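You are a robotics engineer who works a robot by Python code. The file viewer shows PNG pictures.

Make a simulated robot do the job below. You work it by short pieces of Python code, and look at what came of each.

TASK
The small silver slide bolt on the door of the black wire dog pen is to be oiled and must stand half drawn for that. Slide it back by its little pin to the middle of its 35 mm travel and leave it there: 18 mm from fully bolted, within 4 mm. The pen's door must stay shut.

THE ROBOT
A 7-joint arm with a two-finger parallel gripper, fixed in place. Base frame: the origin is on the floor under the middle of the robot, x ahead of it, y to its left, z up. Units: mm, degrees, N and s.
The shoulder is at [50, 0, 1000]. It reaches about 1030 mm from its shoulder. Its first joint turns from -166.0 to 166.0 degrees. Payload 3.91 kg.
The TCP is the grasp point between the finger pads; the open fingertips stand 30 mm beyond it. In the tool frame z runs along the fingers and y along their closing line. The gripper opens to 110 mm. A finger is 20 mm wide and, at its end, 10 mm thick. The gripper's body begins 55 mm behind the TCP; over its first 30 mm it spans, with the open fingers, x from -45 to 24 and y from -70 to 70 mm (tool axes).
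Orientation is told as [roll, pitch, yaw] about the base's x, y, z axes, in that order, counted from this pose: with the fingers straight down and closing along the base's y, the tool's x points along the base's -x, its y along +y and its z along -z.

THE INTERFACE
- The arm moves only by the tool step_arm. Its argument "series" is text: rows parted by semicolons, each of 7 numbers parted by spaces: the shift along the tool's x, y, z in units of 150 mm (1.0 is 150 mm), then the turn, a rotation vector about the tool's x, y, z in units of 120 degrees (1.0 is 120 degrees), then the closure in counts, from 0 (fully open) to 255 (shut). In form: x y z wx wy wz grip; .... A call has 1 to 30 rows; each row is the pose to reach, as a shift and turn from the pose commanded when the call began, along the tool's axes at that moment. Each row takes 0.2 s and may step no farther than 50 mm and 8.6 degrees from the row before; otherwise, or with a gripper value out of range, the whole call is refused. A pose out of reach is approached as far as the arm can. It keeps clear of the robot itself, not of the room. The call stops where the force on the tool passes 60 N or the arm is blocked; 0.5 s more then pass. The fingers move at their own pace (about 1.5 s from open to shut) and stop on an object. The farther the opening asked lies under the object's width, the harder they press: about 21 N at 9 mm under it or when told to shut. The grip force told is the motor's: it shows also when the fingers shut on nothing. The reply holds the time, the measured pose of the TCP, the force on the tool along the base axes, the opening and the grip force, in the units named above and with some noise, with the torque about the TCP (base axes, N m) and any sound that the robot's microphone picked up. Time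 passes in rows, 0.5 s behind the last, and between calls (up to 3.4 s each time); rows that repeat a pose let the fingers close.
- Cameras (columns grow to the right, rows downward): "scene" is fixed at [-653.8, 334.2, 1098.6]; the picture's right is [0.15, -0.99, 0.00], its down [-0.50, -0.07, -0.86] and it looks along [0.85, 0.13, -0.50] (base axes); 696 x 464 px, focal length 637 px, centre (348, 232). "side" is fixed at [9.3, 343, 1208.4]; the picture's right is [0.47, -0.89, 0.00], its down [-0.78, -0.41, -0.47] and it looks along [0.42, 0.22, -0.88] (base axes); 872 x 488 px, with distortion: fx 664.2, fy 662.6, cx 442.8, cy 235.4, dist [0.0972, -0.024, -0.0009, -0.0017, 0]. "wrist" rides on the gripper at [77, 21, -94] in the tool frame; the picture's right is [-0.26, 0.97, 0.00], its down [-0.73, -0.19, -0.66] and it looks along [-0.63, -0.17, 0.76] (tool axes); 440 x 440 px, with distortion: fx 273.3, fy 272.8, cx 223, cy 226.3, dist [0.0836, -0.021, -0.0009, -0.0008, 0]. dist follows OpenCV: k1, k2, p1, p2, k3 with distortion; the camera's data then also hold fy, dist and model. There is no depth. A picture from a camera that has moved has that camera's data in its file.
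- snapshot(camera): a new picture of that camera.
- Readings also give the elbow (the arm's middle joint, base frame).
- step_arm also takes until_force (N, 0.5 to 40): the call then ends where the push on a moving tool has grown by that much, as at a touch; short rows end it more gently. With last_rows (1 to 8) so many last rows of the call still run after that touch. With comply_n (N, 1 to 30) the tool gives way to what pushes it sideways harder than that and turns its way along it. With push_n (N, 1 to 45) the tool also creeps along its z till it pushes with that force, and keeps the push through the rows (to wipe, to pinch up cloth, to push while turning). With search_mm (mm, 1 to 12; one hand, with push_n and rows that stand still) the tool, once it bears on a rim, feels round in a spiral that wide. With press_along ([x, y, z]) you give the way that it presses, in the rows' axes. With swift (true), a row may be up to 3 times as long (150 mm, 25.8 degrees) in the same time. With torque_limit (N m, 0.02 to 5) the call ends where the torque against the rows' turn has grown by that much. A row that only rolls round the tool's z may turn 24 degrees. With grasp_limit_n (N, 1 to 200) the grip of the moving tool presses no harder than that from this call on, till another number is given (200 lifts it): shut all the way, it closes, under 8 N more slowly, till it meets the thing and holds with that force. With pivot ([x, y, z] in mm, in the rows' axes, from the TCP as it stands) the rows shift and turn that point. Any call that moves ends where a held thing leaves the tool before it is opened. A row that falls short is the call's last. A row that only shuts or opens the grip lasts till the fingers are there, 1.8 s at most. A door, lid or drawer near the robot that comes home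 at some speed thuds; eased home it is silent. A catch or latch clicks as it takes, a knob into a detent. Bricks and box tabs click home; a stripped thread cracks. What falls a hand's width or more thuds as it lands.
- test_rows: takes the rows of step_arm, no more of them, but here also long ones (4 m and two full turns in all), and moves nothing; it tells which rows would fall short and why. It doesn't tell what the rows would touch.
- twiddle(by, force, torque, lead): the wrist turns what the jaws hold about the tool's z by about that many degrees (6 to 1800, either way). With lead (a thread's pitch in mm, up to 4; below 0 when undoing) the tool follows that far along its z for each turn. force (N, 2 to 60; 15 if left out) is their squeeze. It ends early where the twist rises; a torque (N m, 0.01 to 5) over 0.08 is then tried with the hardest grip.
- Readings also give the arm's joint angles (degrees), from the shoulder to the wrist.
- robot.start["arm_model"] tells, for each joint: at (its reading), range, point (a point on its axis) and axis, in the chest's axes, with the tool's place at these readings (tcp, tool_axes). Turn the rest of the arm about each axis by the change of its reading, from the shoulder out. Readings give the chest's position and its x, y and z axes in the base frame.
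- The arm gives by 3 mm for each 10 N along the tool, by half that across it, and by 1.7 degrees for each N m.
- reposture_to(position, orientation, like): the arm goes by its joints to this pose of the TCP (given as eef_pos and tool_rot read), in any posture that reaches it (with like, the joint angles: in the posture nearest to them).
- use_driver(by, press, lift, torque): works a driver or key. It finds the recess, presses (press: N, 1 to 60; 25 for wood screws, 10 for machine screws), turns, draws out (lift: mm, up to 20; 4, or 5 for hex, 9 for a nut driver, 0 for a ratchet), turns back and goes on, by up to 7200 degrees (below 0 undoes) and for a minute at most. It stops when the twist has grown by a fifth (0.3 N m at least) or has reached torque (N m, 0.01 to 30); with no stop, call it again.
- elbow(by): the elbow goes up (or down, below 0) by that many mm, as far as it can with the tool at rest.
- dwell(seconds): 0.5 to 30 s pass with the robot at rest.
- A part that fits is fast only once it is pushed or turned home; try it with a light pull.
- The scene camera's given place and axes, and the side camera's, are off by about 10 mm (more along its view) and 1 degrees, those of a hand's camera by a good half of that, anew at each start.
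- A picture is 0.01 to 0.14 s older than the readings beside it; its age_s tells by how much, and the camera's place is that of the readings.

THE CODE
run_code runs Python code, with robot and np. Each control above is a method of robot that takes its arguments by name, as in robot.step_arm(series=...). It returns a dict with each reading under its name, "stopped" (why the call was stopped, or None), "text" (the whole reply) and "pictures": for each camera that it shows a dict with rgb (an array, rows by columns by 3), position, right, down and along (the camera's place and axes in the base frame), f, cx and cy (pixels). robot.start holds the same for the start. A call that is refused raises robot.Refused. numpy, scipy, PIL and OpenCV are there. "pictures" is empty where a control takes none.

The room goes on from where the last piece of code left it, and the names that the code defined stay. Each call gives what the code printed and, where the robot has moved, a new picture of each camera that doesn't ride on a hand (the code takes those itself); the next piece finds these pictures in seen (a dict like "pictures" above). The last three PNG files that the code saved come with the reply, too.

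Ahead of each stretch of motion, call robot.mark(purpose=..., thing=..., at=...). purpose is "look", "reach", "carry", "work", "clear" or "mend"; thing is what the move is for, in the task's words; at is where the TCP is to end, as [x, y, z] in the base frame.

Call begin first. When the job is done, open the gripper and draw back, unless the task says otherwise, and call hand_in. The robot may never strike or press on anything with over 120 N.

Request:
begin()

```text
The code runs in /workdir/runs/start0.
time: 0.0
eef_pos: [333.8, 414.8, 652.7]
tool_rot: [0.0, 0.0, -0.1]
wrist_force: [0.3, 0.1, 0.4]
moment: [0.03, 0.01, 0.0]
width: 110.1
finger_force: 0.0
joint angles: [-55.8, 51.4, -0.2, 112.2, 0.6, 16.4, 55.0]
elbow: [248.8, 292.9, 1229.1]
chest position: [-0.7, 0.1, 999.6]
chest axes: [[1.0, 0.0, -0.0001], [0.0, 1.0, -0.0001], [0.0001, 0.0001, 1.0]]
at 0 s; pictures: scene, side
```

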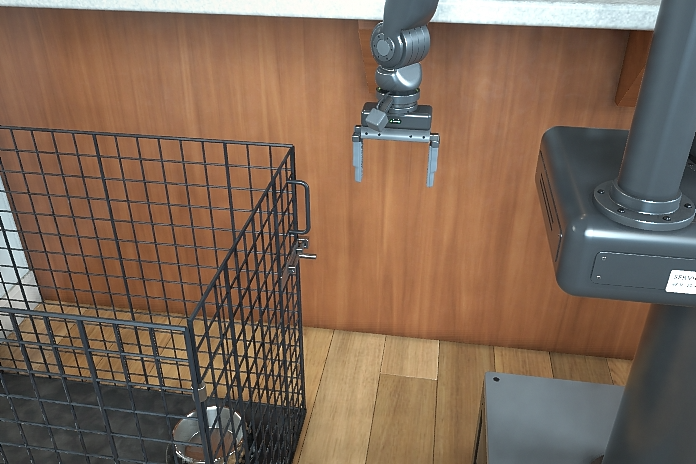

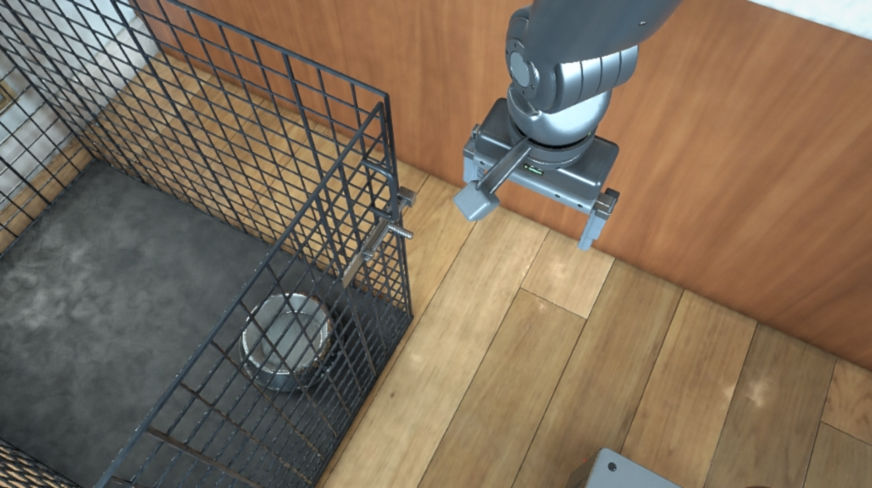

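```python
from PIL import Image
import cv2
print({k:v for k,v in robot.start.items() if k not in('pictures','text')})
P0=robot.start['pictures']
for k,p in P0.items():
    print(k,{a:b for a,b in p.items() if a!='rgb'})
def crop(p,x0,y0,x1,y1,s,name):
    im=Image.fromarray(p['rgb']).crop((x0,y0,x1,y1)).resize(((x1-x0)*s,(y1-y0)*s),Image.BICUBIC); im.save(name)
crop(P0['scene'],260,170,340,290,8,'a.png')
crop(P0['side'],325,150,435,300,7,'b.png')
w=robot.snapshot(camera='wrist')
print(w.keys())
Image.fromarray(w['pictures']['wrist']['rgb']).resize((880,880),Image.BICUBIC).save('c.png')
print({a:b for a,b in w['pictures']['wrist'].items() if a!='rgb'})
```

```text
{'stopped': None, 'time': 0.0, 'eef_pos': [333.8, 414.8, 652.7], 'tool_rot': [0.0, 0.0, -0.1], 'wrist_force': [0.3, 0.1, 0.4], 'moment': [0.03, 0.01, 0.0], 'width': 110.1, 'finger_force': 0.0, 'joint angles': [-55.8, 51.4, -0.2, 112.2, 0.6, 16.4, 55.0], 'elbow': [248.8, 292.9, 1229.1], 'chest position': [-0.7, 0.1, 999.6], 'chest axes': [[1.0, 0.0, -0.0001], [0.0, 1.0, -0.0001], [0.0001, 0.0001, 1.0]], 'arm_model': {'at': [-55.77, 51.4, -0.22, 112.23, 0.63, 16.37, 55.03], 'range': [[-164.0, 164.0], [-84.0, 118.0], [-147.0, 147.0], [2.0, 147.0], [-164.0, 164.0], [-115.0, 115.0], [-172.0, 172.0]], 'point': [[50.0, -0.1, -179.8], [49.9, -0.1, 0.2], [105.3, 81.3, 78.9], [248.6, 291.6, 231.4], [290.7, 352.5, 119.7], [334.7, 415.4, -141.2], [334.7, 415.4, -211.2]], 'axis': [[0.0001, 0.0001, -1.0], [-0.8267, 0.5626, 0.0], [0.4396, 0.6461, 0.624], [-0.8254, 0.5646, -0.003], [0.1616, 0.2311, -0.9594], [-0.8194, 0.5732, 0.0], [0.0001, 0.0002, -1.0]], 'slides': [False, False, False, False, False, False, False], 'tcp': [334.7, 415.4, -346.2], 'tool_axes': [[-1.0, 0.0, -0.0001], [0.0, 1.0, 0.0002], [0.0001, 0.0002, -1.0]]}}
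scene {'position': array([-653.8,  334.2, 1098.6]), 'right': array([ 0.1484, -0.9889,  0.    ]), 'down': array([-0.4985, -0.0748, -0.8637]), 'along': array([ 0.8541,  0.1282, -0.5041]), 'f': 637.4, 'cx': 348.0, 'cy': 232.0, 'age_s': 0.089}
wrist {'position': array([258.1, 436.9, 748.4]), 'right': array([ 2.584e-01,  9.660e-01, -2.000e-04]), 'down': array([ 0.7297, -0.1951,  0.6553]), 'along': array([ 0.633 , -0.1694, -0.7553]), 'f': 273.3, 'cx': 223.0, 'cy': 226.3, 'fy': 272.8, 'dist': array([ 0.0836, -0.021 , -0.0009, -0.0008,  0.    ]), 'model': 'radial', 'age_s': 0.049}
side {'position': array([   9.3,  343. , 1208.4]), 'right': array([ 0.4655, -0.885 ,  0.    ]), 'down': array([-0.7817, -0.4111, -0.469 ]), 'along': array([ 0.4151,  0.2183, -0.8832]), 'f': 664.2, 'cx': 442.8, 'cy': 235.4, 'fy': 662.6, 'dist': array([ 0.0972, -0.024 , -0.0009, -0.0017,  0.    ]), 'model': 'radial', 'age_s': 0.064}
dict_keys(['stopped', 'text', 'taken', 'pictures'])
{'position': array([258.1, 436.9, 748.4]), 'right': array([ 2.584e-01,  9.660e-01, -2.000e-04]), 'down': array([ 0.7297, -0.1951,  0.6553]), 'along': array([ 0.633 , -0.1694, -0.7553]), 'f': 273.3, 'cx': 223.0, 'cy': 226.3, 'fy': 272.8, 'dist': array([ 0.0836, -0.021 , -0.0009, -0.0008,  0.    ]), 'model': 'radial', 'age_s': 0.049}
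at 0 s; pictures: a.png, b.png, c.png
```

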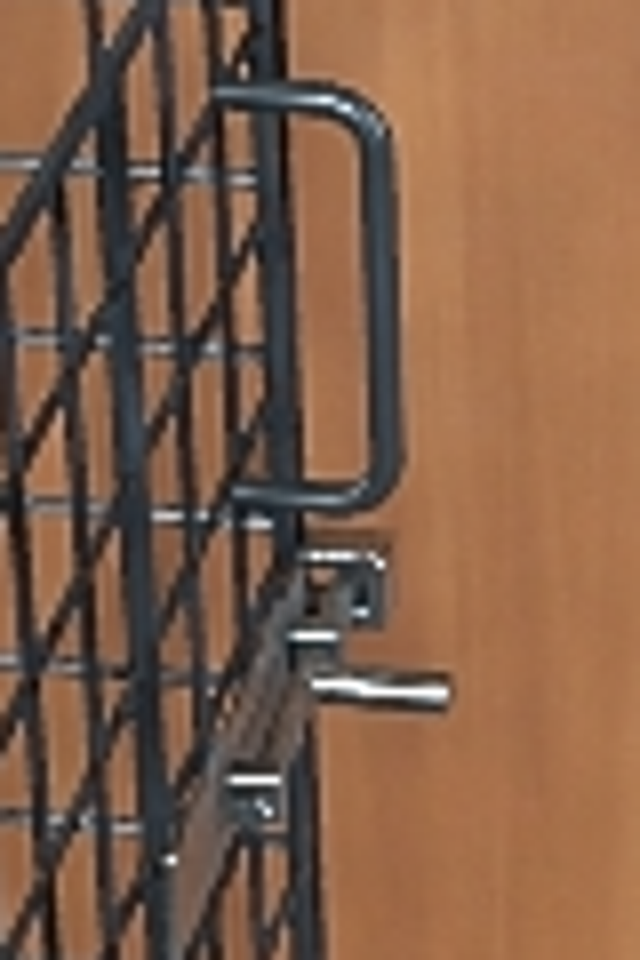

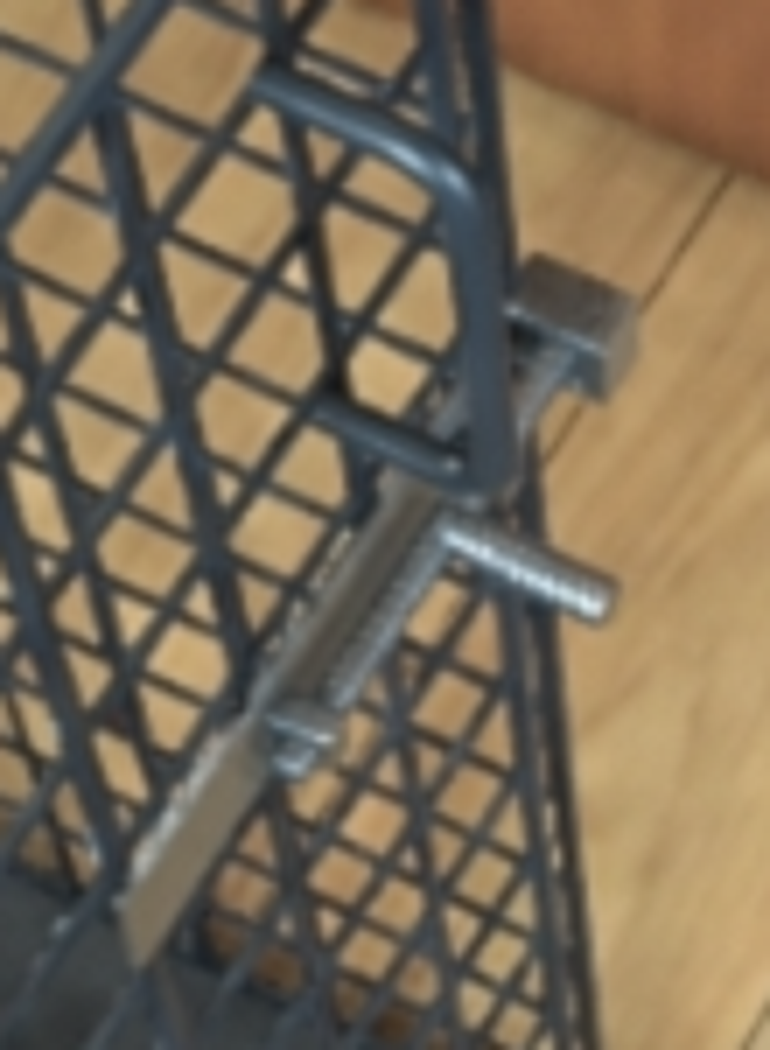

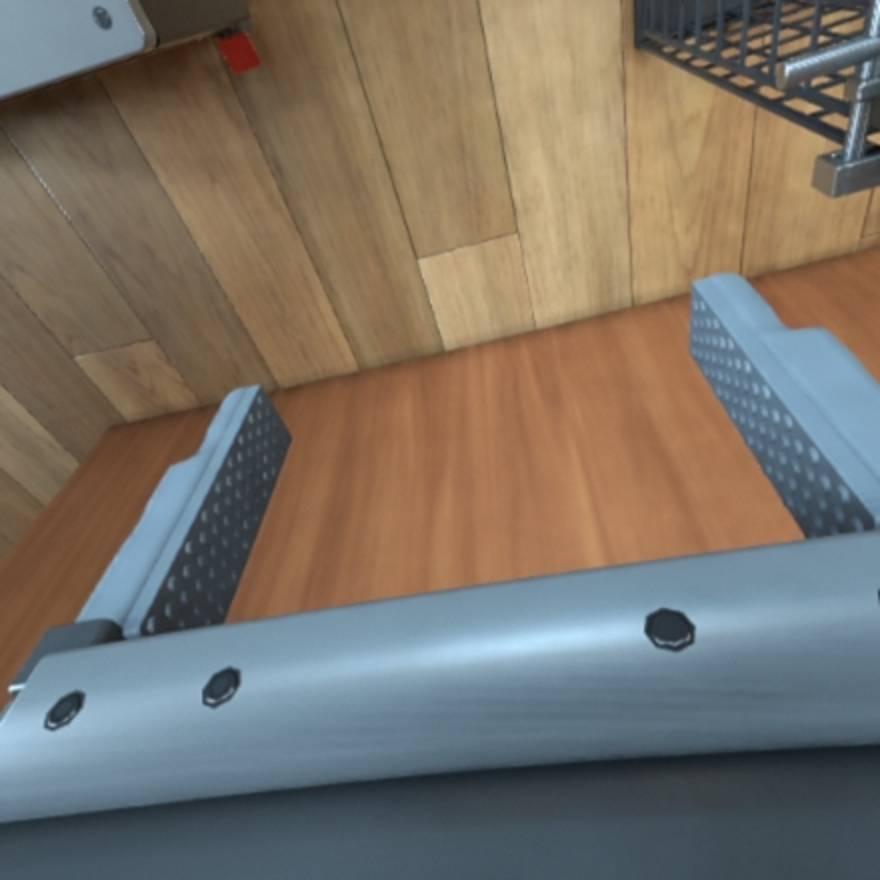

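```python
W0=w['pictures']['wrist']
def ray(p,u,v):
    K=np.array([[p['f'],0,p['cx']],[0,p.get('fy',p['f']),p['cy']],[0,0,1.]])
    d=np.array(p.get('dist',np.zeros(5)),float)
    x,y=cv2.undistortPoints(np.array([[[u,v]]],float),K,d)[0,0]
    r=p['right']*x+p['down']*y+p['along']
    return np.array(p['position'],float),r/np.linalg.norm(r)
def proj(p,X):
    X=np.atleast_2d(np.array(X,float))-p['position']
    c=np.stack([X@p['right'],X@p['down'],X@p['along']],1)
    K=np.array([[p['f'],0,p['cx']],[0,p.get('fy',p['f']),p['cy']],[0,0,1.]])
    d=np.array(p.get('dist',np.zeros(5)),float)
    return cv2.projectPoints(c,np.zeros(3),np.zeros(3),K,d)[0][:,0]
def tri(obs):
    A=np.zeros((3,3));b=np.zeros(3);R=[]
    for p,u,v in obs:
        o,r=ray(p,u,v);M=np.eye(3)-np.outer(r,r);A+=M;b+=M@o;R.append((o,M))
    X=np.linalg.solve(A,b)
    return X.round(1),[round(np.linalg.norm(M@(X-o)),1) for o,M in R]
sc=lambda x,y:(P0['scene'],260+x/8-.5,170+y/8-.5)
sd=lambda x,y:(P0['side'],325+x/7-.5,150+y/7-.5)
wr=lambda x,y:(W0,x/2-.5,y/2-.5)
print('tip',tri([sc(449,693),sd(606,602)]),tri([sc(449,693),sd(606,602),wr(783,74)]),tri([sd(606,602),wr(783,74)]))
print('root',tri([sc(310,685),sd(440,530)]))
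print('keeper top outer near',tri([sc(385,558),sd(607,345)]))
print('rod end',tri([sc(262,805),sd(292,765)]))
print('handle top root',tri([sc(215,97),sd(258,78)]))
print('handle bot root',tri([sc(232,495),sd(318,405)]))
print('corner top',tri([(P0['scene'],293,146),(P0['side'],386,95)]))
print('corner bottom',tri([(P0['scene'],305,410),(P0['side'],411,317)]))
print('finger tips',tri([(P0['scene'],430,186),(P0['side'],583,249)]))
for k in P0: print(k, proj(P0[k],[[333.8,414.8-60,622.7],[333.8,414.8+60,622.7]]))
crop(W0,340,0,440,120,8,'a.png')
crop(P0['scene'],340,90,450,200,8,'b.png')
crop(P0['side'],440,110,640,270,5,'c.png')
```

```text
tip (array([343.8, 555.3, 454.1]), [np.float64(9.8), np.float64(9.8)]) (array([333.6, 555.3, 464.6]), [np.float64(13.2), np.float64(8.5), np.float64(7.3)]) (array([324.2, 550.9, 495.6]), [np.float64(2.7), np.float64(2.7)])
root (array([342.4, 588.9, 454.6]), [np.float64(10.3), np.float64(10.3)])
keeper top outer near (array([387.1, 579. , 463.7]), [np.float64(9.4), np.float64(9.4)])
rod end (array([287.5, 587.8, 456.7]), [np.float64(10.1), np.float64(10.1)])
handle top root (array([326. , 598.7, 616.2]), [np.float64(9.1), np.float64(9.1)])
handle bot root (array([327.6, 600.5, 514.1]), [np.float64(9.3), np.float64(9.3)])
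corner top (array([385.6, 598.8, 658.9]), [np.float64(9.5), np.float64(9.5)])
corner bottom (array([391.2, 602.7,  -4.2]), [np.float64(10.7), np.float64(10.7)])
finger tips (array([338.4, 349.9, 616.8]), [np.float64(8.8), np.float64(8.8)])
scene [[422.0596251  183.3904791 ]
 [352.35210932 178.87501308]]
wrist [[117.51526492 206.67295956]
 [337.56470769 155.95249572]]
side [[585.95888362 251.81227088]
 [476.38222122 203.1174646 ]]
at 0 s; pictures: a.png, b.png, c.png
```

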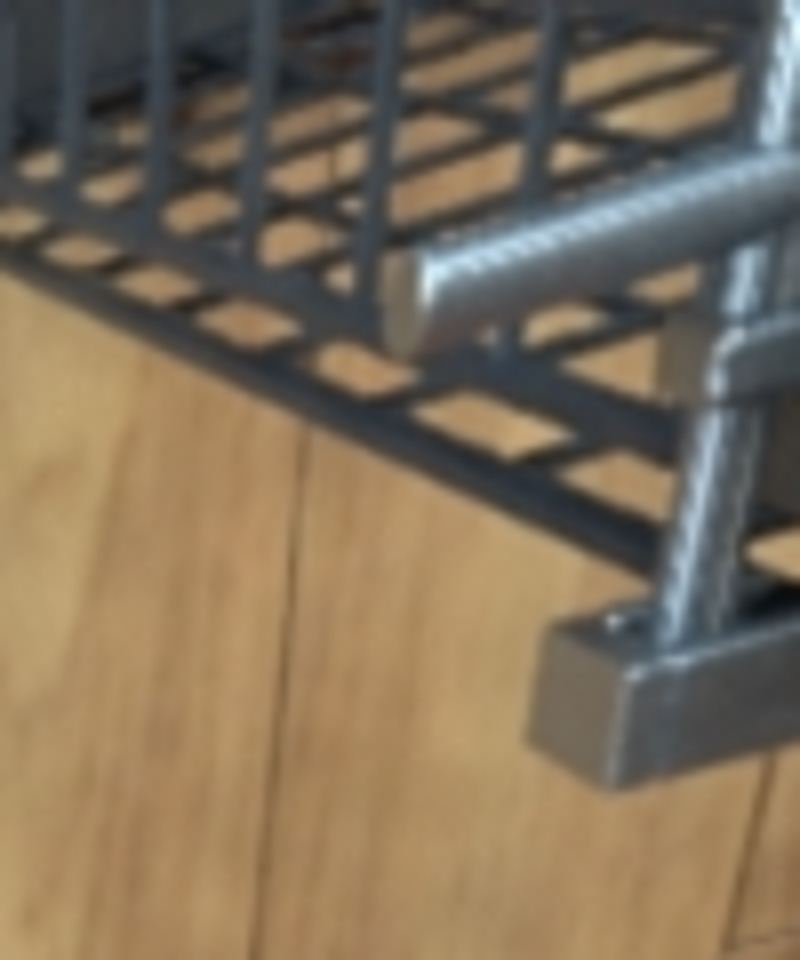

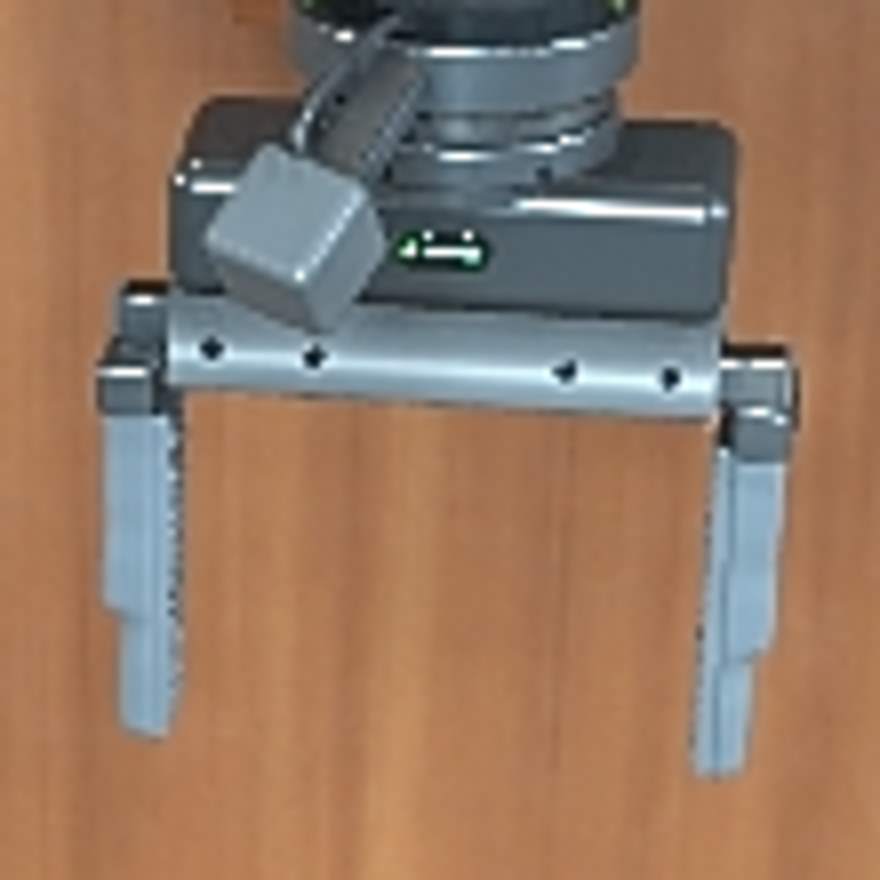

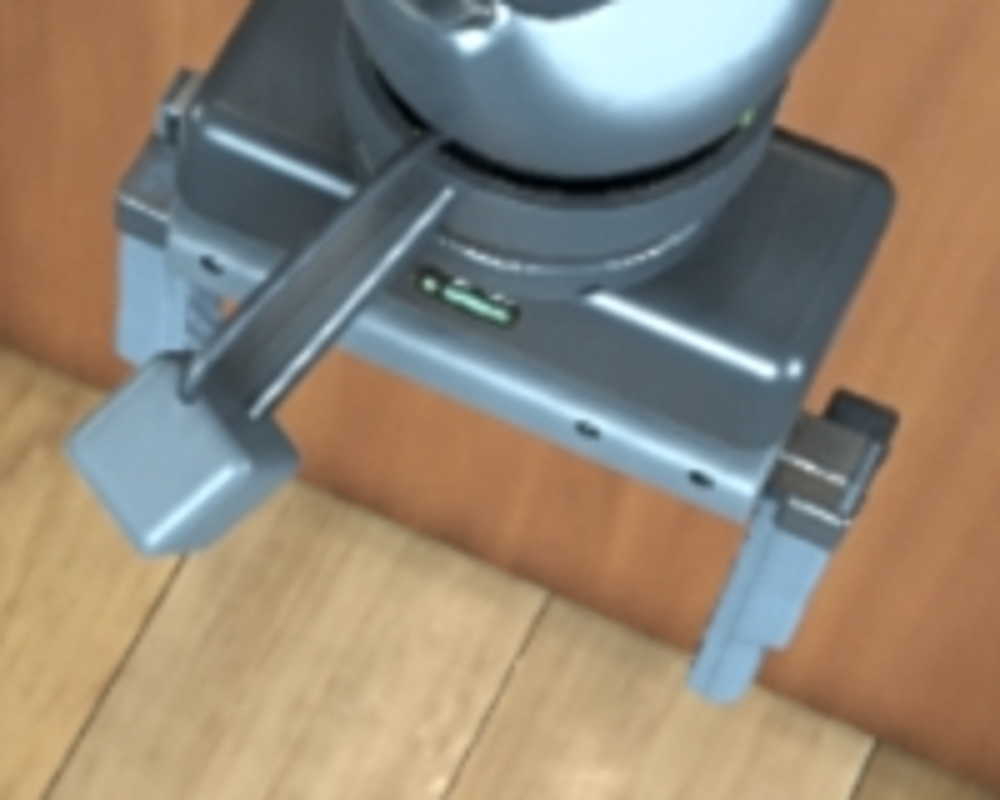

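```python
from scipy.optimize import least_squares
from scipy.spatial.transform import Rotation as Ro
def Rtool(rot):
    return Ro.from_euler('xyz',rot,degrees=True).as_matrix()@np.diag([-1.,1,-1])
def adj(p,d):
    q=dict(p);R=Ro.from_rotvec(np.radians(d[3:])).as_matrix()
    q['position']=p['position']+d[:3]
    for k in('right','down','along'):q[k]=R@p[k]
    return q
T0=np.array(robot.start['eef_pos']);R0=Rtool(robot.start['tool_rot'])
sb=lambda x,y:(340+x/8-.5,90+y/8-.5)
sdb=lambda x,y:(440+x/5-.5,110+y/5-.5)
wb=lambda x,y:(340+x/8-.5,y/8-.5)
w2=lambda x,y:(x/2-.5,y/2-.5)
s_=lambda x,y:sc(x,y)[1:]
d_=lambda x,y:sd(x,y)[1:]
free={'tip':{'scene':s_(449,693),'side':d_(606,602),'wrist':wb(402,302)},
'root':{'scene':s_(310,685),'side':d_(440,530)},
'keep_top_out_far':{'scene':s_(392,537),'side':d_(636,300),'wrist':wb(612,790)},
'keep_top_out_near':{'scene':s_(385,558),'side':d_(607,345),'wrist':wb(625,672)},
'keep_bot_out_near':{'scene':s_(383,625),'side':d_(603,402),'wrist':wb(548,622)},
'rodend':{'scene':s_(262,805),'side':d_(292,765)},
'htop':{'scene':s_(215,97),'side':d_(258,78)},
'hbot':{'scene':s_(232,495),'side':d_(318,405)},
'ctop':{'scene':(293,146),'side':(386,95)},
'cbot':{'scene':(305,410),'side':(411,317),'wrist':w2(637,44)},
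'plank1':{'scene':(380,373.5),'side':(520.5,288),'wrist':w2(419,259)},
'plank2':{'scene':(437.5,379.5),'side':(586,319),'wrist':w2(518,234)},
}
names=list(free)
X0=np.array([tri([(P0[c] if c!='wrist' else W0,*uv) for c,uv in free[n].items()])[0] for n in names])
def res(x,verbose=False):
    C={'scene':adj(P0['scene'],x[0:6]),'side':adj(P0['side'],x[6:12]),'wrist':adj(W0,x[12:18])}
    sx,sz,a,b=x[18:22];X=x[22:].reshape(-1,3);r=[]
    r+=list(x[0:3]/8)+list(x[3:6]/.8)+list(x[6:9]/8)+list(x[9:12]/.8)+list(x[12:15]/4)+list(x[15:18]/.5)
    def o(c,Pt,uv,s=1,n=''):
        e=(proj(C[c],Pt)[0]-uv)/s;r.extend(e)
        if verbose:print(n,c,(e*s).round(1))
    t=lambda *v:T0+R0@np.array(v)
    o('scene',t(8,59,30),sb(146,735),1,'f');o('scene',t(8,-59,30),sb(718,773),1,'f');o('side',t(8,-59,30),sdb(718,697),1.5,'f')
    o('wrist',t(9,59,30),w2(718,277),3,'f');o('wrist',t(9,-59,30),w2(245,388),3,'f')
    for y,uv in zip((a,b,-b,-a),[(211,348),(314,356),(566,371),(670,377)]):o('scene',t(sx,y,sz),sb(*uv),.5,'s')
    for y,uv in zip((a,-b,-a),[(210,264),(586,430),(699,479)]):o('side',t(sx,y,sz),sdb(*uv),.5,'s')
    for y,uv in zip((-a,-b,b),[(65,709),(221,686),(670,628)]):o('wrist',t(sx,y,sz),w2(*uv),1,'s')
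    r.append((sx-24)/1.5)
    for n,Pt in zip(names,X):
        for c,uv in free[n].items():o(c,Pt,uv,1,n)
        if n.startswith('plank'):r.append(Pt[2]/1)
    i,j=names.index('ctop'),names.index('cbot');r.extend((X[i,:2]-X[j,:2])/4)
    return np.array(r)
x0=np.r_[np.zeros(18),24,-65,55,30,X0.ravel()]
s=least_squares(res,x0,loss='soft_l1')
res(s.x,True);print(s.x[:18].reshape(3,6).round(2),s.x[18:22].round(1))
for n,Pt in zip(names,s.x[22:].reshape(-1,3)):print(n,Pt.round(1))
CS={'scene':adj(P0['scene'],s.x[0:6]),'side':adj(P0['side'],s.x[6:12])}
BA0=s.x.copy()
```

```text
f scene [ 0.9 -0.1]
f scene [-1.1 -0. ]
f side [-3.1 -1. ]
f wrist [-6.5  0.9]
f wrist [ 1.3 -0.6]
s scene [0.1 0.2]
s scene [-0.  -0.1]
s scene [-0.  -0.1]
s scene [-0.1 -0. ]
s side [ 0.2 -0. ]
s side [ 0. -0.]
s side [-0.   0.1]
s wrist [-0.2  0.4]
s wrist [ 0.2 -0.1]
s wrist [ 0.1 -0.4]
tip scene [0.  0.1]
tip side [0.2 0.2]
tip wrist [0.2 0.1]
root scene [-0.4 -0.1]
root side [0.2 0.1]
keep_top_out_far scene [ 0.  -0.3]
keep_top_out_far side [-0.6 -0.4]
keep_top_out_far wrist [-0.5 -0.1]
keep_top_out_near scene [ 0.2 -0.1]
keep_top_out_near side [-0.6  0.7]
keep_top_out_near wrist [0.1 0.4]
keep_bot_out_near scene [0.3 0.1]
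keep_bot_out_near side [-0.1  0.2]
keep_bot_out_near wrist [0.2 0.2]
rodend scene [-0.3 -0.1]
rodend side [0.2 0.1]
htop scene [0.2 0.1]
htop side [-0.1 -0.1]
hbot scene [0.2 0.1]
hbot side [-0.1 -0.1]
ctop scene [-0.2  0. ]
ctop side [ 0.1 -0. ]
cbot scene [0.1 0.1]
cbot side [ 0.3 -0.1]
cbot wrist [ 0.2 -0.3]
plank1 scene [ 1.1 -0. ]
plank1 side [ 0.7 -0.4]
plank1 wrist [ 47.8 -12.9]
plank2 scene [-1.3  0.3]
plank2 side [-0.4  0.2]
plank2 wrist [-50.4  12.5]
[[ 7.4   5.62 -0.48 -0.05  0.13  0.39]
 [-0.9  -4.61 -8.39 -0.34  0.28  0.46]
 [-1.37 -5.08 -1.02 -0.64 -0.08 -0.19]] [ 22.8 -63.7  45.8  25.3]
tip [330.6 553.7 460.2]
root [329.3 587.3 460.3]
keep_top_out_far [383.9 578.2 469.5]
keep_top_out_near [371.  576.9 471. ]
keep_bot_out_near [370.4 577.5 451.9]
rodend [275.6 585.7 462.3]
htop [314.6 597.5 617.9]
hbot [315.3 598.5 518.2]
ctop [374.  598.6 659.2]
cbot [374.9 598.7  11.3]
plank1 [533.1 441.7  -0. ]
plank2 [532.1 306.4   0. ]
at 0 s; pictures: none, as the robot has not moved
```

```python
free['plank1']['wrist'],free['plank2']['wrist']=free['plank2']['wrist'],free['plank1']['wrist']
s=least_squares(res,s.x,loss='soft_l1')
print(np.abs(res(s.x)).round(1).max(),s.x[:18].reshape(3,6).round(2),s.x[18:22].round(1))
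PT=dict(zip(names,s.x[22:].reshape(-1,3)))
for n in PT:print(n,PT[n].round(1))
CS={'scene':adj(P0['scene'],s.x[0:6]),'side':adj(P0['side'],s.x[6:12])};BA0=s.x.copy()
def onz(p,u,v,z):
    o,r=ray(p,u,v);return (o+r*(z-o[2])/r[2]).round(1)
zt=PT['ctop'][2]
print('top rail',onz(CS['scene'],293,146,zt),onz(CS['scene'],190,322,zt),onz(CS['scene'],0,127,zt),onz(CS['scene'],0,310,zt))
print('top rail side',onz(CS['side'],381,105,zt-8),onz(CS['side'],100,486,zt-8),onz(CS['side'],386,95,zt),onz(CS['side'],175,0,zt))
crop(P0['scene'],150,130,340,464,3,'a.png')
crop(P0['side'],60,60,460,488,2,'b.png')

from scipy.spatial.transform import Slerp
def Rtilt(t,yaw=0):
    t=np.radians(t);z=np.array([0,np.cos(t),-np.sin(t)]);x=np.array([0,np.sin(t),np.cos(t)])
    return Ro.from_euler('z',yaw,degrees=True).as_matrix()@np.stack([x,np.cross(z,x),z],1)
def rows(Pc,Rc,poses):
    out=[]
    for Pn,Rn,g in poses:
        d=Rc.T@(Pn-Pc)/150;wv=np.degrees(Ro.from_matrix(Rc.T@Rn).as_rotvec())/120
        out.append(' '.join('%.5f'%v for v in np.r_[d,wv])+' %d'%round(g))
    return '; '.join(out)
for t in (0,15,25):
    Rg=Rtilt(t);Pg=np.array([330,572,460.])-Rg[:,2]*30
    Pp=Pg-Rg[:,2]*60
    print(t,Pp,Pg,np.degrees(Ro.from_matrix(R0.T@Rg).magnitude()))
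    print(robot.test_rows(series=rows(T0,R0,[(Pp,Rg,190),(Pg,Rg,190),(Pg-[18,0,0],Rg,190)]))['text'])
```

```text
2.1 [[ 8.89  3.75 -0.74 -0.06  0.14  0.51]
 [-0.59 -4.84 -9.55 -0.32  0.24  0.51]
 [-1.3  -4.93 -1.05 -0.69 -0.05 -0.33]] [ 22.9 -63.7  45.7  25.2]
tip [330.9 553.6 459.9]
root [329.5 587.2 460.1]
keep_top_out_far [384.4 578.2 468.8]
keep_top_out_near [371.4 576.8 470.4]
keep_bot_out_near [370.8 577.5 451.3]
rodend [275.9 585.6 462.2]
htop [314.6 597.3 617.7]
hbot [315.4 598.4 518.1]
ctop [374.  598.5 658.9]
cbot [375.2 598.5  11.2]
plank1 [533.2 444.   -0. ]
plank2 [533.1 306.2   0. ]
top rail [374.3 598.3 658.9] [-126.4  595.6  658.9] [ 376.3 1165.9  658.9] [-139.6  814.6  658.9]
top rail side [365.6 600.4 650.9] [-49.2 598.3 650.9] [373.9 598.5 658.9] [375.2 863.8 658.9]
0 [330. 482. 460.] [330. 542. 460.] 119.94228177729305
every row is in reach
15 [330.         485.06667563 483.29371406] [330.         543.02222521 467.76457135] 111.6842880130711
every row is in reach
25 [330.         490.43229917 498.03564356] [330.         544.81076639 472.67854785] 106.70531684416356
every row is in reach
at 0 s; pictures: scene, side, a.png, b.png
```

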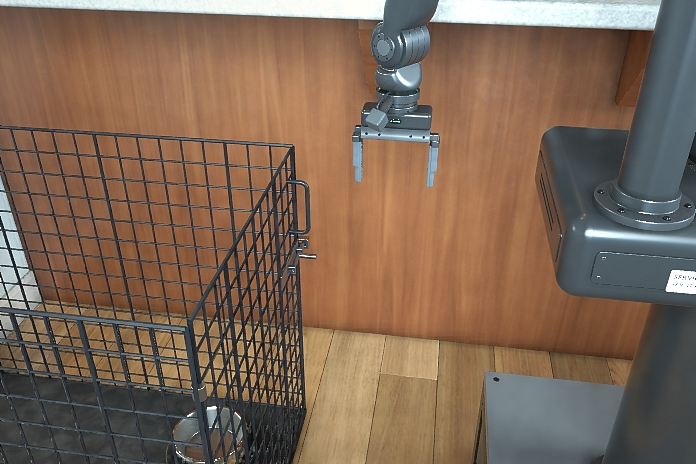

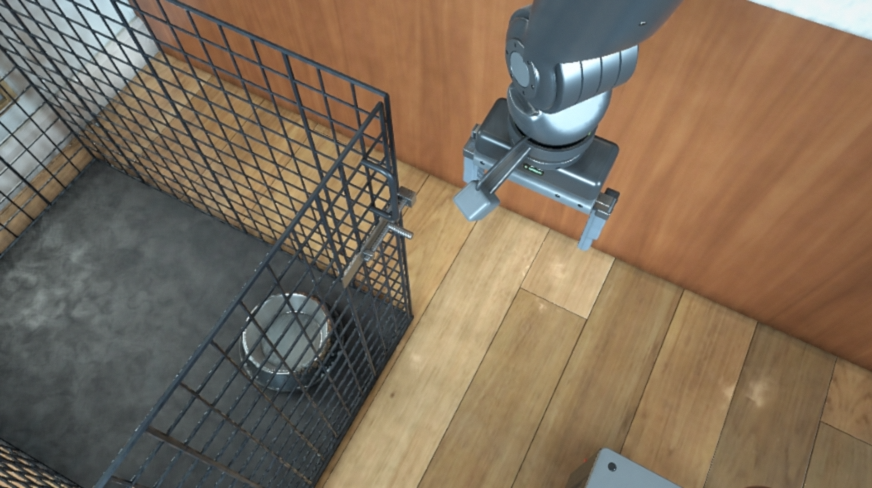

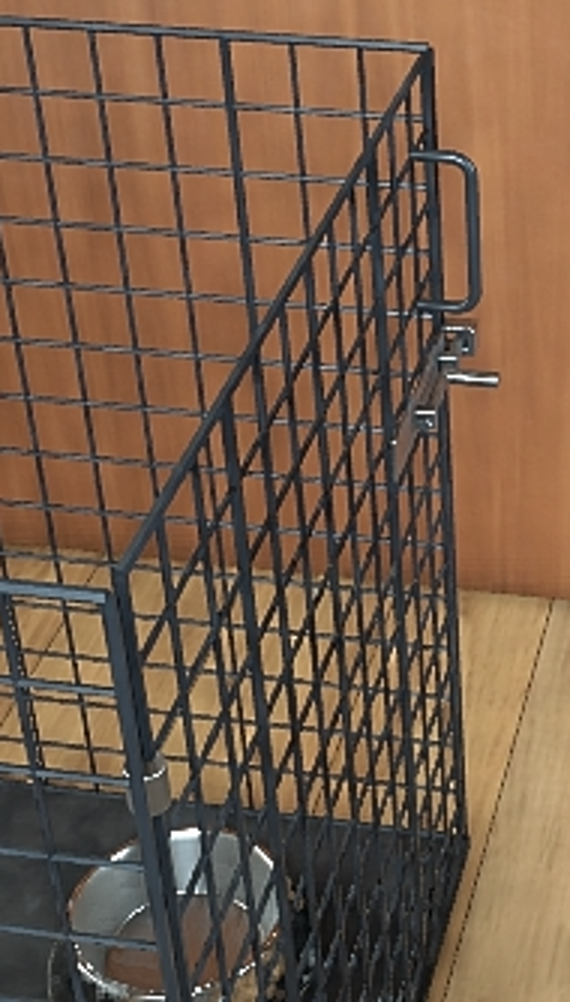

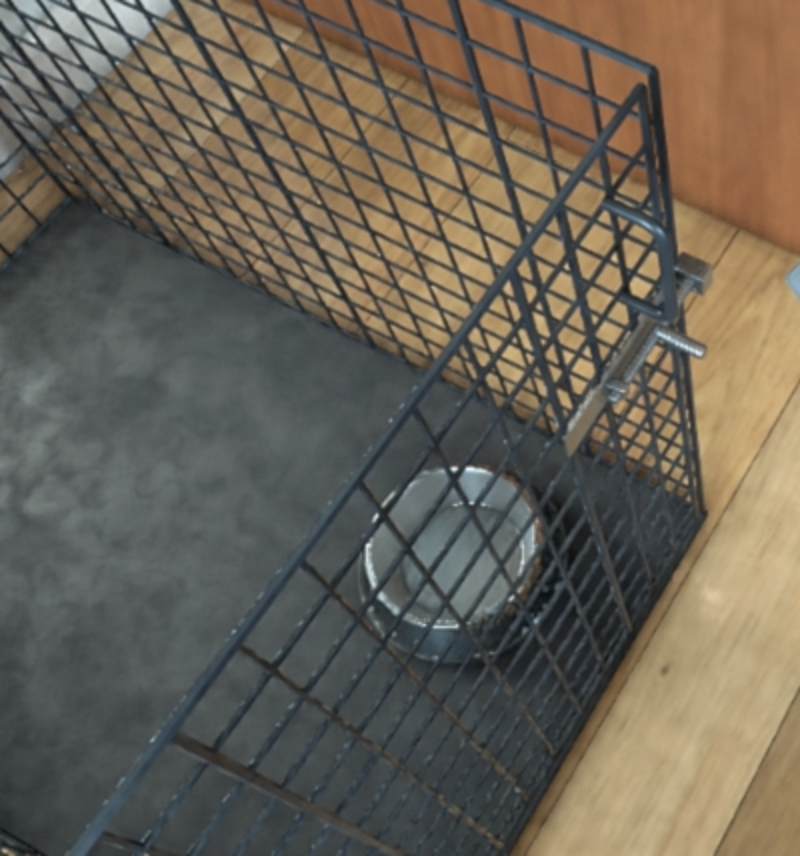

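```python
Rg=Rtilt(15);Pg=np.array([330.5,571,460.])-Rg[:,2]*30;Pp=Pg-Rg[:,2]*50
def path(Pa,Ra,ga,Pb,Rb,gb,n):
    sl=Slerp([0,1],Ro.from_matrix([Ra,Rb]));out=[]
    for i in range(1,n+1):
        u=i/n;u=u*u*(3-2*u)
        out.append((Pa+(Pb-Pa)*u,sl(u).as_matrix(),ga+(gb-ga)*u))
    return out
ps=path(T0,R0,0,Pp,Rg,186,21)
pts=np.array([[x,y,z] for x in(-10,10) for y in(-1,1) for z in(30,)])
mx=0
for Pn,Rn,g in ps:
    h=55*(1-g/255)+15
    Q=np.array([[x,y*h,30] for x in(-10,10) for y in(-1,1)]+[[x,y,-55] for x in(-45,24) for y in(-80,80)]+[[77+a,21+b,-94+c] for a in(-22,22) for b in(-22,22) for c in(-22,22)])
    mx=max(mx,(Pn+Q@Rn.T)[:,1].max())
print('max y',mx)
ser=rows(T0,R0,ps)
tr=robot.test_rows(series=ser)['text'];print(tr)
if mx<540 and 'every row' in tr:
    robot.mark(purpose='reach',thing="the slide bolt's pin",at=Pg.round(1).tolist())
    r=robot.step_arm(series=ser);print(r['text'])
    Pc,Rc=Pp.copy(),Rg.copy()
    W1=robot.snapshot(camera='wrist')['pictures']['wrist'];r1=r
    Image.fromarray(W1['rgb']).resize((1100,1100),Image.BICUBIC).save('a.png')
```

```text
max y 525.2918991365718
every row is in reach
time: 2.0
eef_pos: [325.5, 436.3, 617.5]
tool_rot: [10.6, 13.9, -14.3]
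wrist_force: [-0.1, 0.2, 0.0]
moment: [0.0, 0.01, 0.01]
width: 83.7
finger_force: 0.0
joint angles: [-35.2, 59.2, 18.6, 110.5, 8.8, 9.7, 51.5]
elbow: [354.6, 229.3, 1181.4]
joints allow a turn about the tool's z of: [170.0, -290.0]
the forearm leant on something, up to 52 N
chest position: [-0.9, -0.0, 999.6]
chest axes: [[1.0, 0.0, 0.0003], [0.0, 1.0, 0.0001], [-0.0003, -0.0001, 1.0]]
hardest press of base, trunk or arm so far: 46 N
stops so far: 1
stopped in row 8: the arm was blocked (forearm on something outside); the commanded pose is now the measured one
at 2 s; hardest press of base, trunk or arm so far: 46 N; pictures: scene, side, a.png
```

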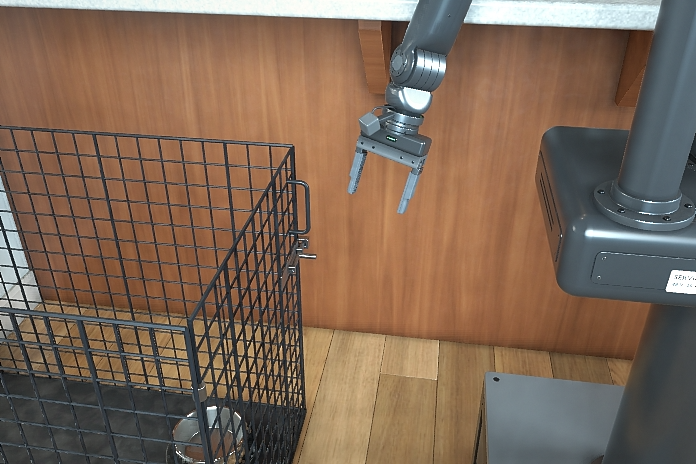

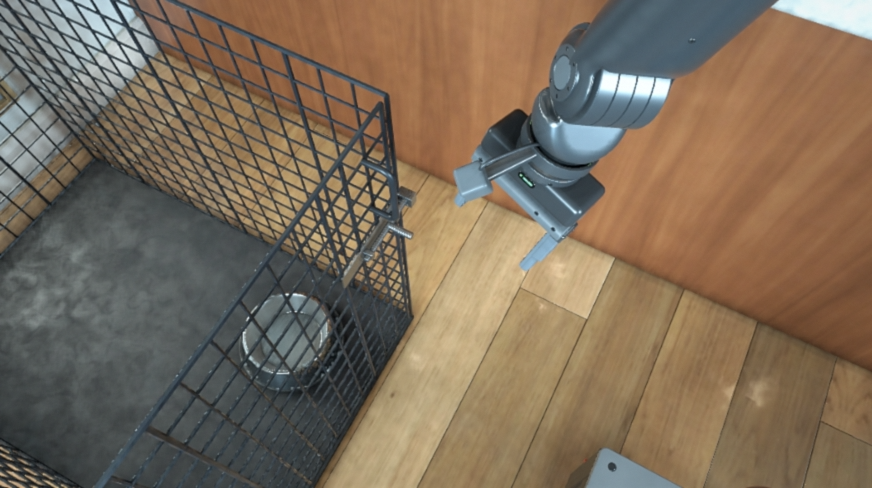

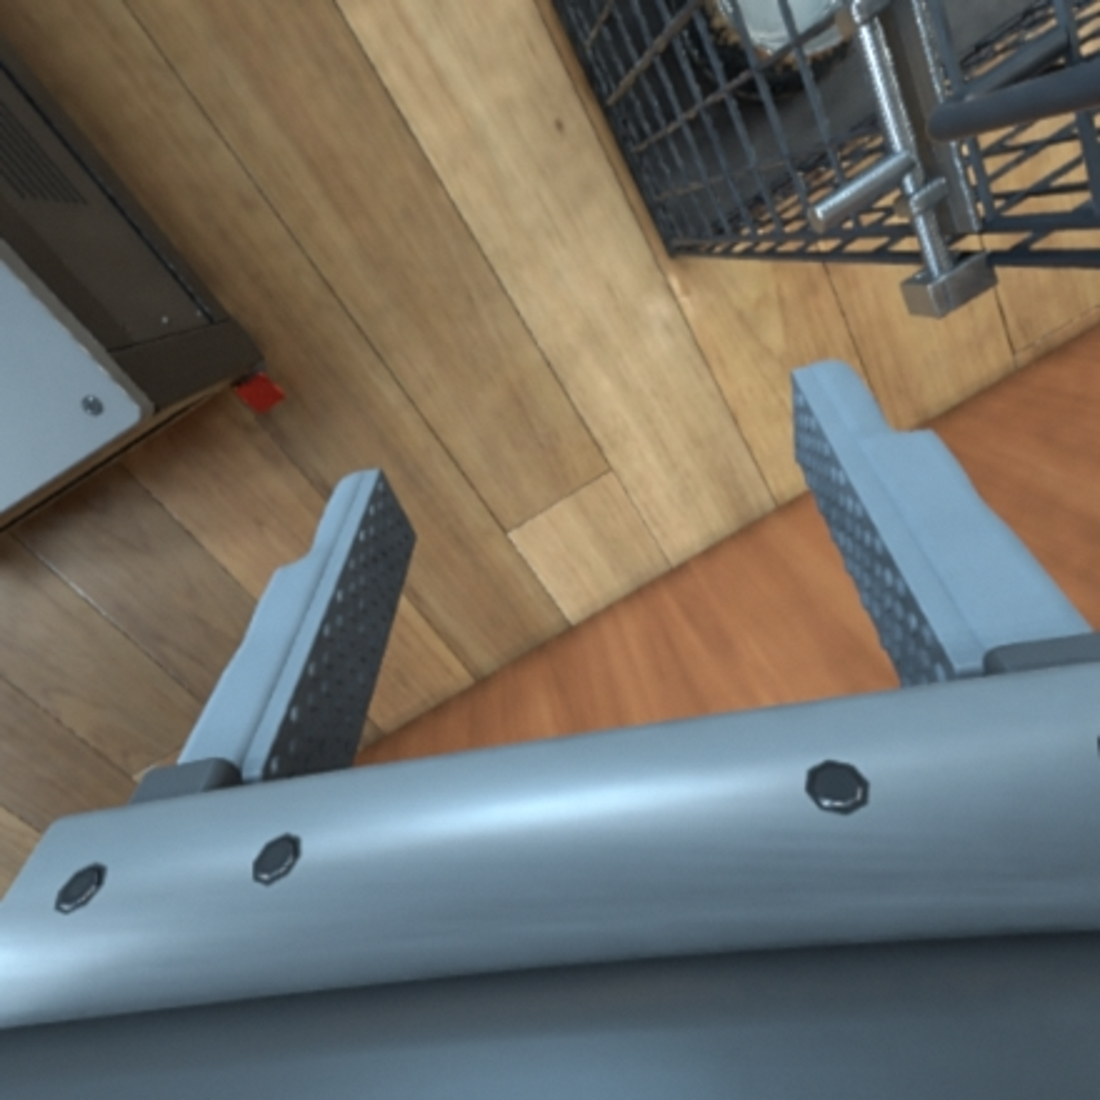

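```python
crop(seen['scene'],330,0,696,120,3,'a.png')
crop(seen['side'],672,0,872,100,5,'b.png')
crop(P0['scene'],0,0,366,60,3,'c.png')
AM=robot.start['arm_model']
def fk(q):
    pts=[np.array(p,float) for p in AM['point']];ax=[np.array(a,float)/np.linalg.norm(a) for a in AM['axis']]
    tcp=np.array(AM['tcp'],float);Rt=np.array(AM['tool_axes'],float).T
    for i in range(7):
        R=Ro.from_rotvec(ax[i]*np.radians(q[i]-AM['at'][i])).as_matrix()
        for j in range(i+1,7):pts[j]=pts[i]+R@(pts[j]-pts[i]);ax[j]=R@ax[j]
        tcp=pts[i]+R@(tcp-pts[i]);Rt=R@Rt
    c=np.array([-.8,0,999.6])
    return np.array(pts)+c,tcp+c,Rt,np.array(ax)
p,t,Rt,ax=fk(r1['joint angles']);print(p.round(0),t.round(1),Rt.round(2),Rtool(r1['tool_rot']).round(2))
print(fk(AM['at'])[0].round(0))
```

```text
[[  49.   -0.  820.]
 [  49.   -0. 1000.]
 [ 138.   62. 1064.]
 [ 352.  229. 1183.]
 [ 375.  298. 1070.]
 [ 363.  388.  814.]
 [ 350.  405.  747.]] [324.8 436.8 618.2] [[-0.94  0.28 -0.19]
 [ 0.24  0.94  0.24]
 [ 0.24  0.18 -0.95]] [[-0.94  0.29 -0.18]
 [ 0.24  0.94  0.24]
 [ 0.24  0.18 -0.95]]
[[  49.   -0.  820.]
 [  49.   -0. 1000.]
 [ 104.   81. 1078.]
 [ 248.  292. 1231.]
 [ 290.  352. 1119.]
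 [ 334.  415.  858.]
 [ 334.  415.  788.]]
at 2 s; hardest press of base, trunk or arm so far: 46 N; pictures: a.png, b.png, c.png
```

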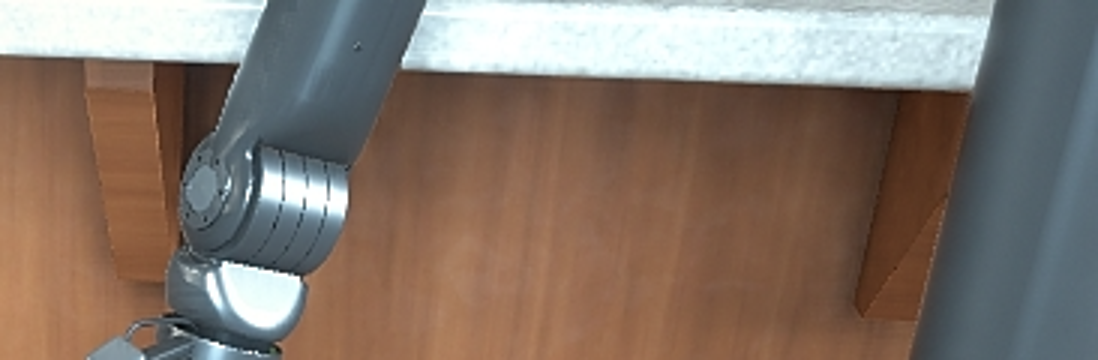

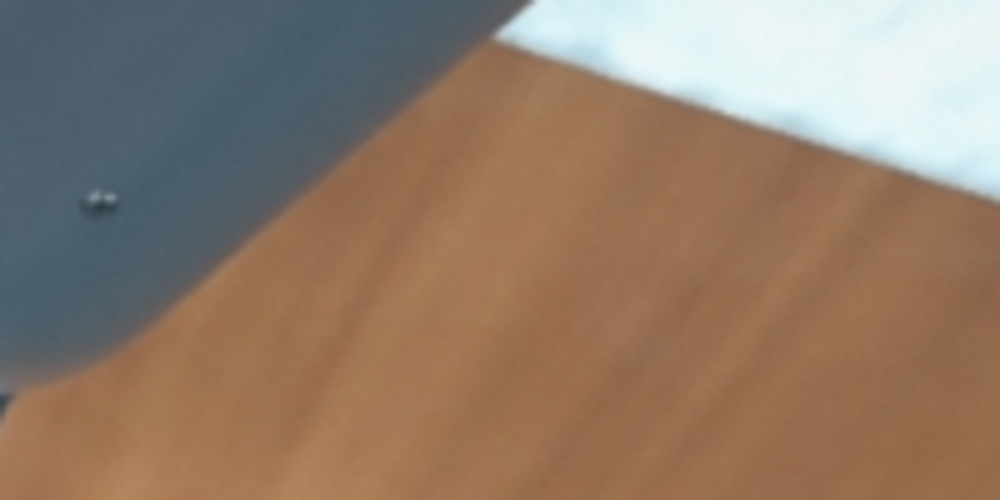

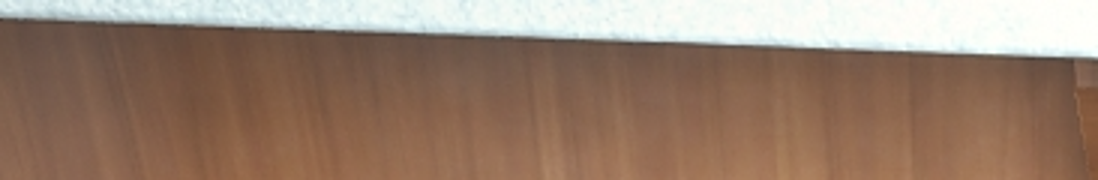

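```python
def plane(p,a,b):
    o,r1_=ray(p,*a);_,r2_=ray(p,*b);n=np.cross(r1_,r2_);n/=np.linalg.norm(n);return n,n@o
n1,d1=plane(CS['scene'],(0,18/3-.5),(330+970/3,91/3-.5))
n2,d2=plane(CS['side'],(672+495/5-.5,38/5-.5),(871.5,203/5-.5))
for y in(0,150,300,450,600):
    print(y,np.linalg.solve(np.array([n1,n2,[0,1,0]]),[d1,d2,y]).round(1))
def onx(p,u,v,x):
    o,r=ray(p,u,v);return (o+r*(x-o[0])/r[0]).round(1)
def ony(p,u,v,y):
    o,r=ray(p,u,v);return (o+r*(y-o[1])/r[1]).round(1)
xe=np.linalg.solve(np.array([n1,n2,[0,1,0]]),[d1,d2,200])[0]
print('top',onx(CS['scene'],330+900/3,12/3,xe))
print('wall base',onz(CS['scene'],400,337,0),onz(CS['scene'],600,356,0),onz(CS['side'],680,288,0))
print('base corner',tri([(CS['scene'],485,372),(CS['side'],603,448)]))
print(robot.test_rows(series='0 0 0 0 0 0 60'))
```

```text
0 [408.4   0.  872.1]
150 [409.3 150.  872.2]
300 [410.1 300.  872.3]
450 [411.  450.  872.5]
600 [411.8 600.  872.6]
top [409.6  76.3 908.4]
wall base [679.4 408.3   0. ] [ 685.3 -103.1    0. ] [679.1 172.3   0. ]
base corner (array([249.3, 228.3, 295.9]), [np.float64(0.6), np.float64(0.6)])
{'stopped': None, 'text': 'every row is in reach', 'every row is in reach': '', 'pictures': {}}
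at 2 s; hardest press of base, trunk or arm so far: 46 N; pictures: scene, side
```

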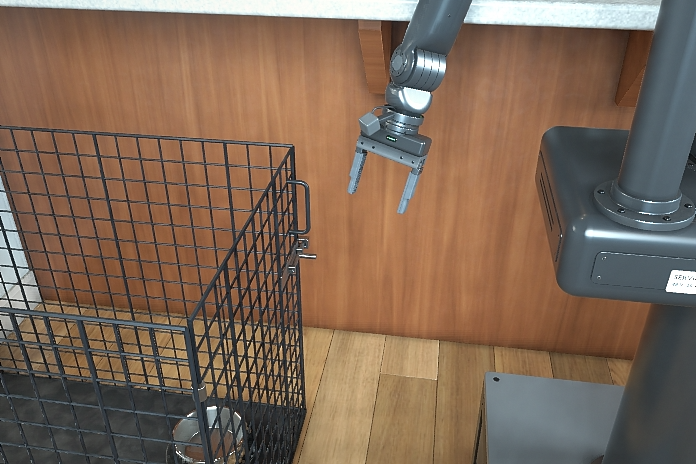

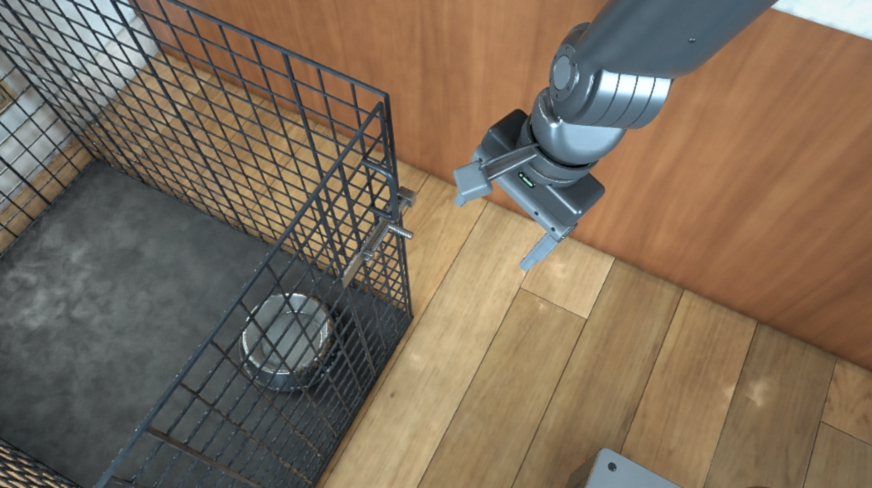

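```python
def jac(q):
    p,t,Rt,ax=fk(q)
    return np.vstack([np.cross(ax,t-p).T/1000,ax.T]),t,Rt
def ik(q,Pn,Rn,Wt=None,it=6):
    q=np.array(q,float);Wt=np.ones(7) if Wt is None else Wt
    for _ in range(it):
        J,t,Rt=jac(q);e=np.r_[(Pn-t)/1000,Ro.from_matrix(Rn@Rt.T).as_rotvec()]
        Jw=J*Wt
        q+=np.degrees(Wt*(Jw.T@np.linalg.solve(Jw@Jw.T+1e-6*np.eye(6),e)))
    return q
def clear(q):
    p,t,Rt,ax=fk(q)
    segs=[(p[1],p[3],58),(p[3],p[4],58),(p[4],p[5],45),(p[5],p[6],48)]
    best=1e9
    for a,b,rad in segs:
        Q=a+(b-a)*np.linspace(0,1,30)[:,None]
        dx=np.maximum(410-Q[:,0],0);dz=np.maximum(np.maximum(872-Q[:,2],Q[:,2]-908),0)
        best=min(best,(np.hypot(dx,dz)-rad).min())
    return best
q=np.array(AM['at'])
for i,(Pn,Rn,g) in enumerate(ps):
    q=ik(q,Pn,Rn);print(i+1,Pn.round(0),q.round(1),fk(q)[0][3].round(0),round(clear(q)))
q1=np.array(r1['joint angles']);print('actual',q1,clear(q1))
```

```text
1 [334. 415. 652.] [-55.1  51.6   0.3 112.2   1.   16.1  55. ] [ 251.  290. 1230.] 28
2 [334. 417. 648.] [-53.2  52.1   2.  112.    1.9  15.5  54.6] [ 261.  285. 1227.] 26
3 [334. 419. 643.] [-50.1  52.9   4.6 111.8   3.2  14.7  54.1] [ 277.  277. 1222.] 22
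4 [333. 422. 636.] [-46.1  54.2   8.1 111.4   4.8  13.5  53.4] [ 297.  266. 1214.] 15
5 [333. 426. 628.] [-41.2  56.1  12.4 111.    6.6  11.9  52.6] [ 322.  250. 1202.] 6
6 [333. 430. 619.] [-35.7  58.7  17.3 110.5   8.3  10.1  51.7] [ 350.  230. 1186.] -6
7 [333. 435. 608.] [-29.6  62.2  22.5 109.9   9.7   7.9  50.7] [ 379.  205. 1164.] -21
8 [333. 440. 597.] [-23.4  66.6  27.9 109.3  10.6   5.7  49.6] [ 408.  176. 1135.] -38
9 [333. 446. 585.] [-17.2  71.9  33.2 108.5  11.    3.3  48.6] [ 434.  142. 1099.] -45
10 [332. 451. 573.] [-11.3  78.2  38.1 107.6  10.7   1.1  47.5] [ 454.  106. 1055.] -45
11 [332. 457. 561.] [ -5.7  85.1  42.6 106.6  10.   -0.8  46.5] [ 465.   68. 1006.] -58
12 [332. 463. 548.] [ -0.5  92.5  46.5 105.3   8.7  -2.2  45.4] [467.  32. 954.] -58
13 [332. 468. 537.] [  4.3 100.2  49.9 103.8   7.2  -3.1  44.3] [459.  -0. 901.] -58
14 [331. 473. 525.] [  8.6 107.7  52.8 102.3   5.4  -3.5  43.2] [442. -28. 849.] -47
15 [331. 478. 515.] [ 12.5 114.9  55.2 100.6   3.8  -3.3  42.2] [419. -49. 803.] -1
16 [331. 482. 505.] [ 16.  121.4  57.1  98.8   2.2  -2.7  41.2] [392. -64. 762.] 42
17 [331. 486. 497.] [ 19.  127.2  58.7  97.2   0.9  -1.8  40.3] [365. -73. 729.] 80
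18 [331. 489. 490.] [ 2.16e+01  1.32e+02  5.99e+01  9.57e+01 -1.00e-01 -8.00e-01  3.95e+01] [340. -78. 704.] 110
19 [331. 492. 485.] [ 2.350e+01  1.355e+02  6.070e+01  9.460e+01 -8.000e-01  1.000e-01
  3.890e+01] [320. -80. 687.] 131
20 [331. 493. 482.] [ 24.7 137.8  61.2  93.8  -1.2   0.7  38.5] [307. -81. 676.] 144
21 [330. 494. 481.] [ 25.1 138.5  61.3  93.5  -1.3   0.9  38.3] [303. -81. 672.] 149
actual [-35.2  59.2  18.6 110.5   8.8   9.7  51.5] -2.4870559447903986
at 2 s; hardest press of base, trunk or arm so far: 46 N; pictures: none, as the robot has not moved
```

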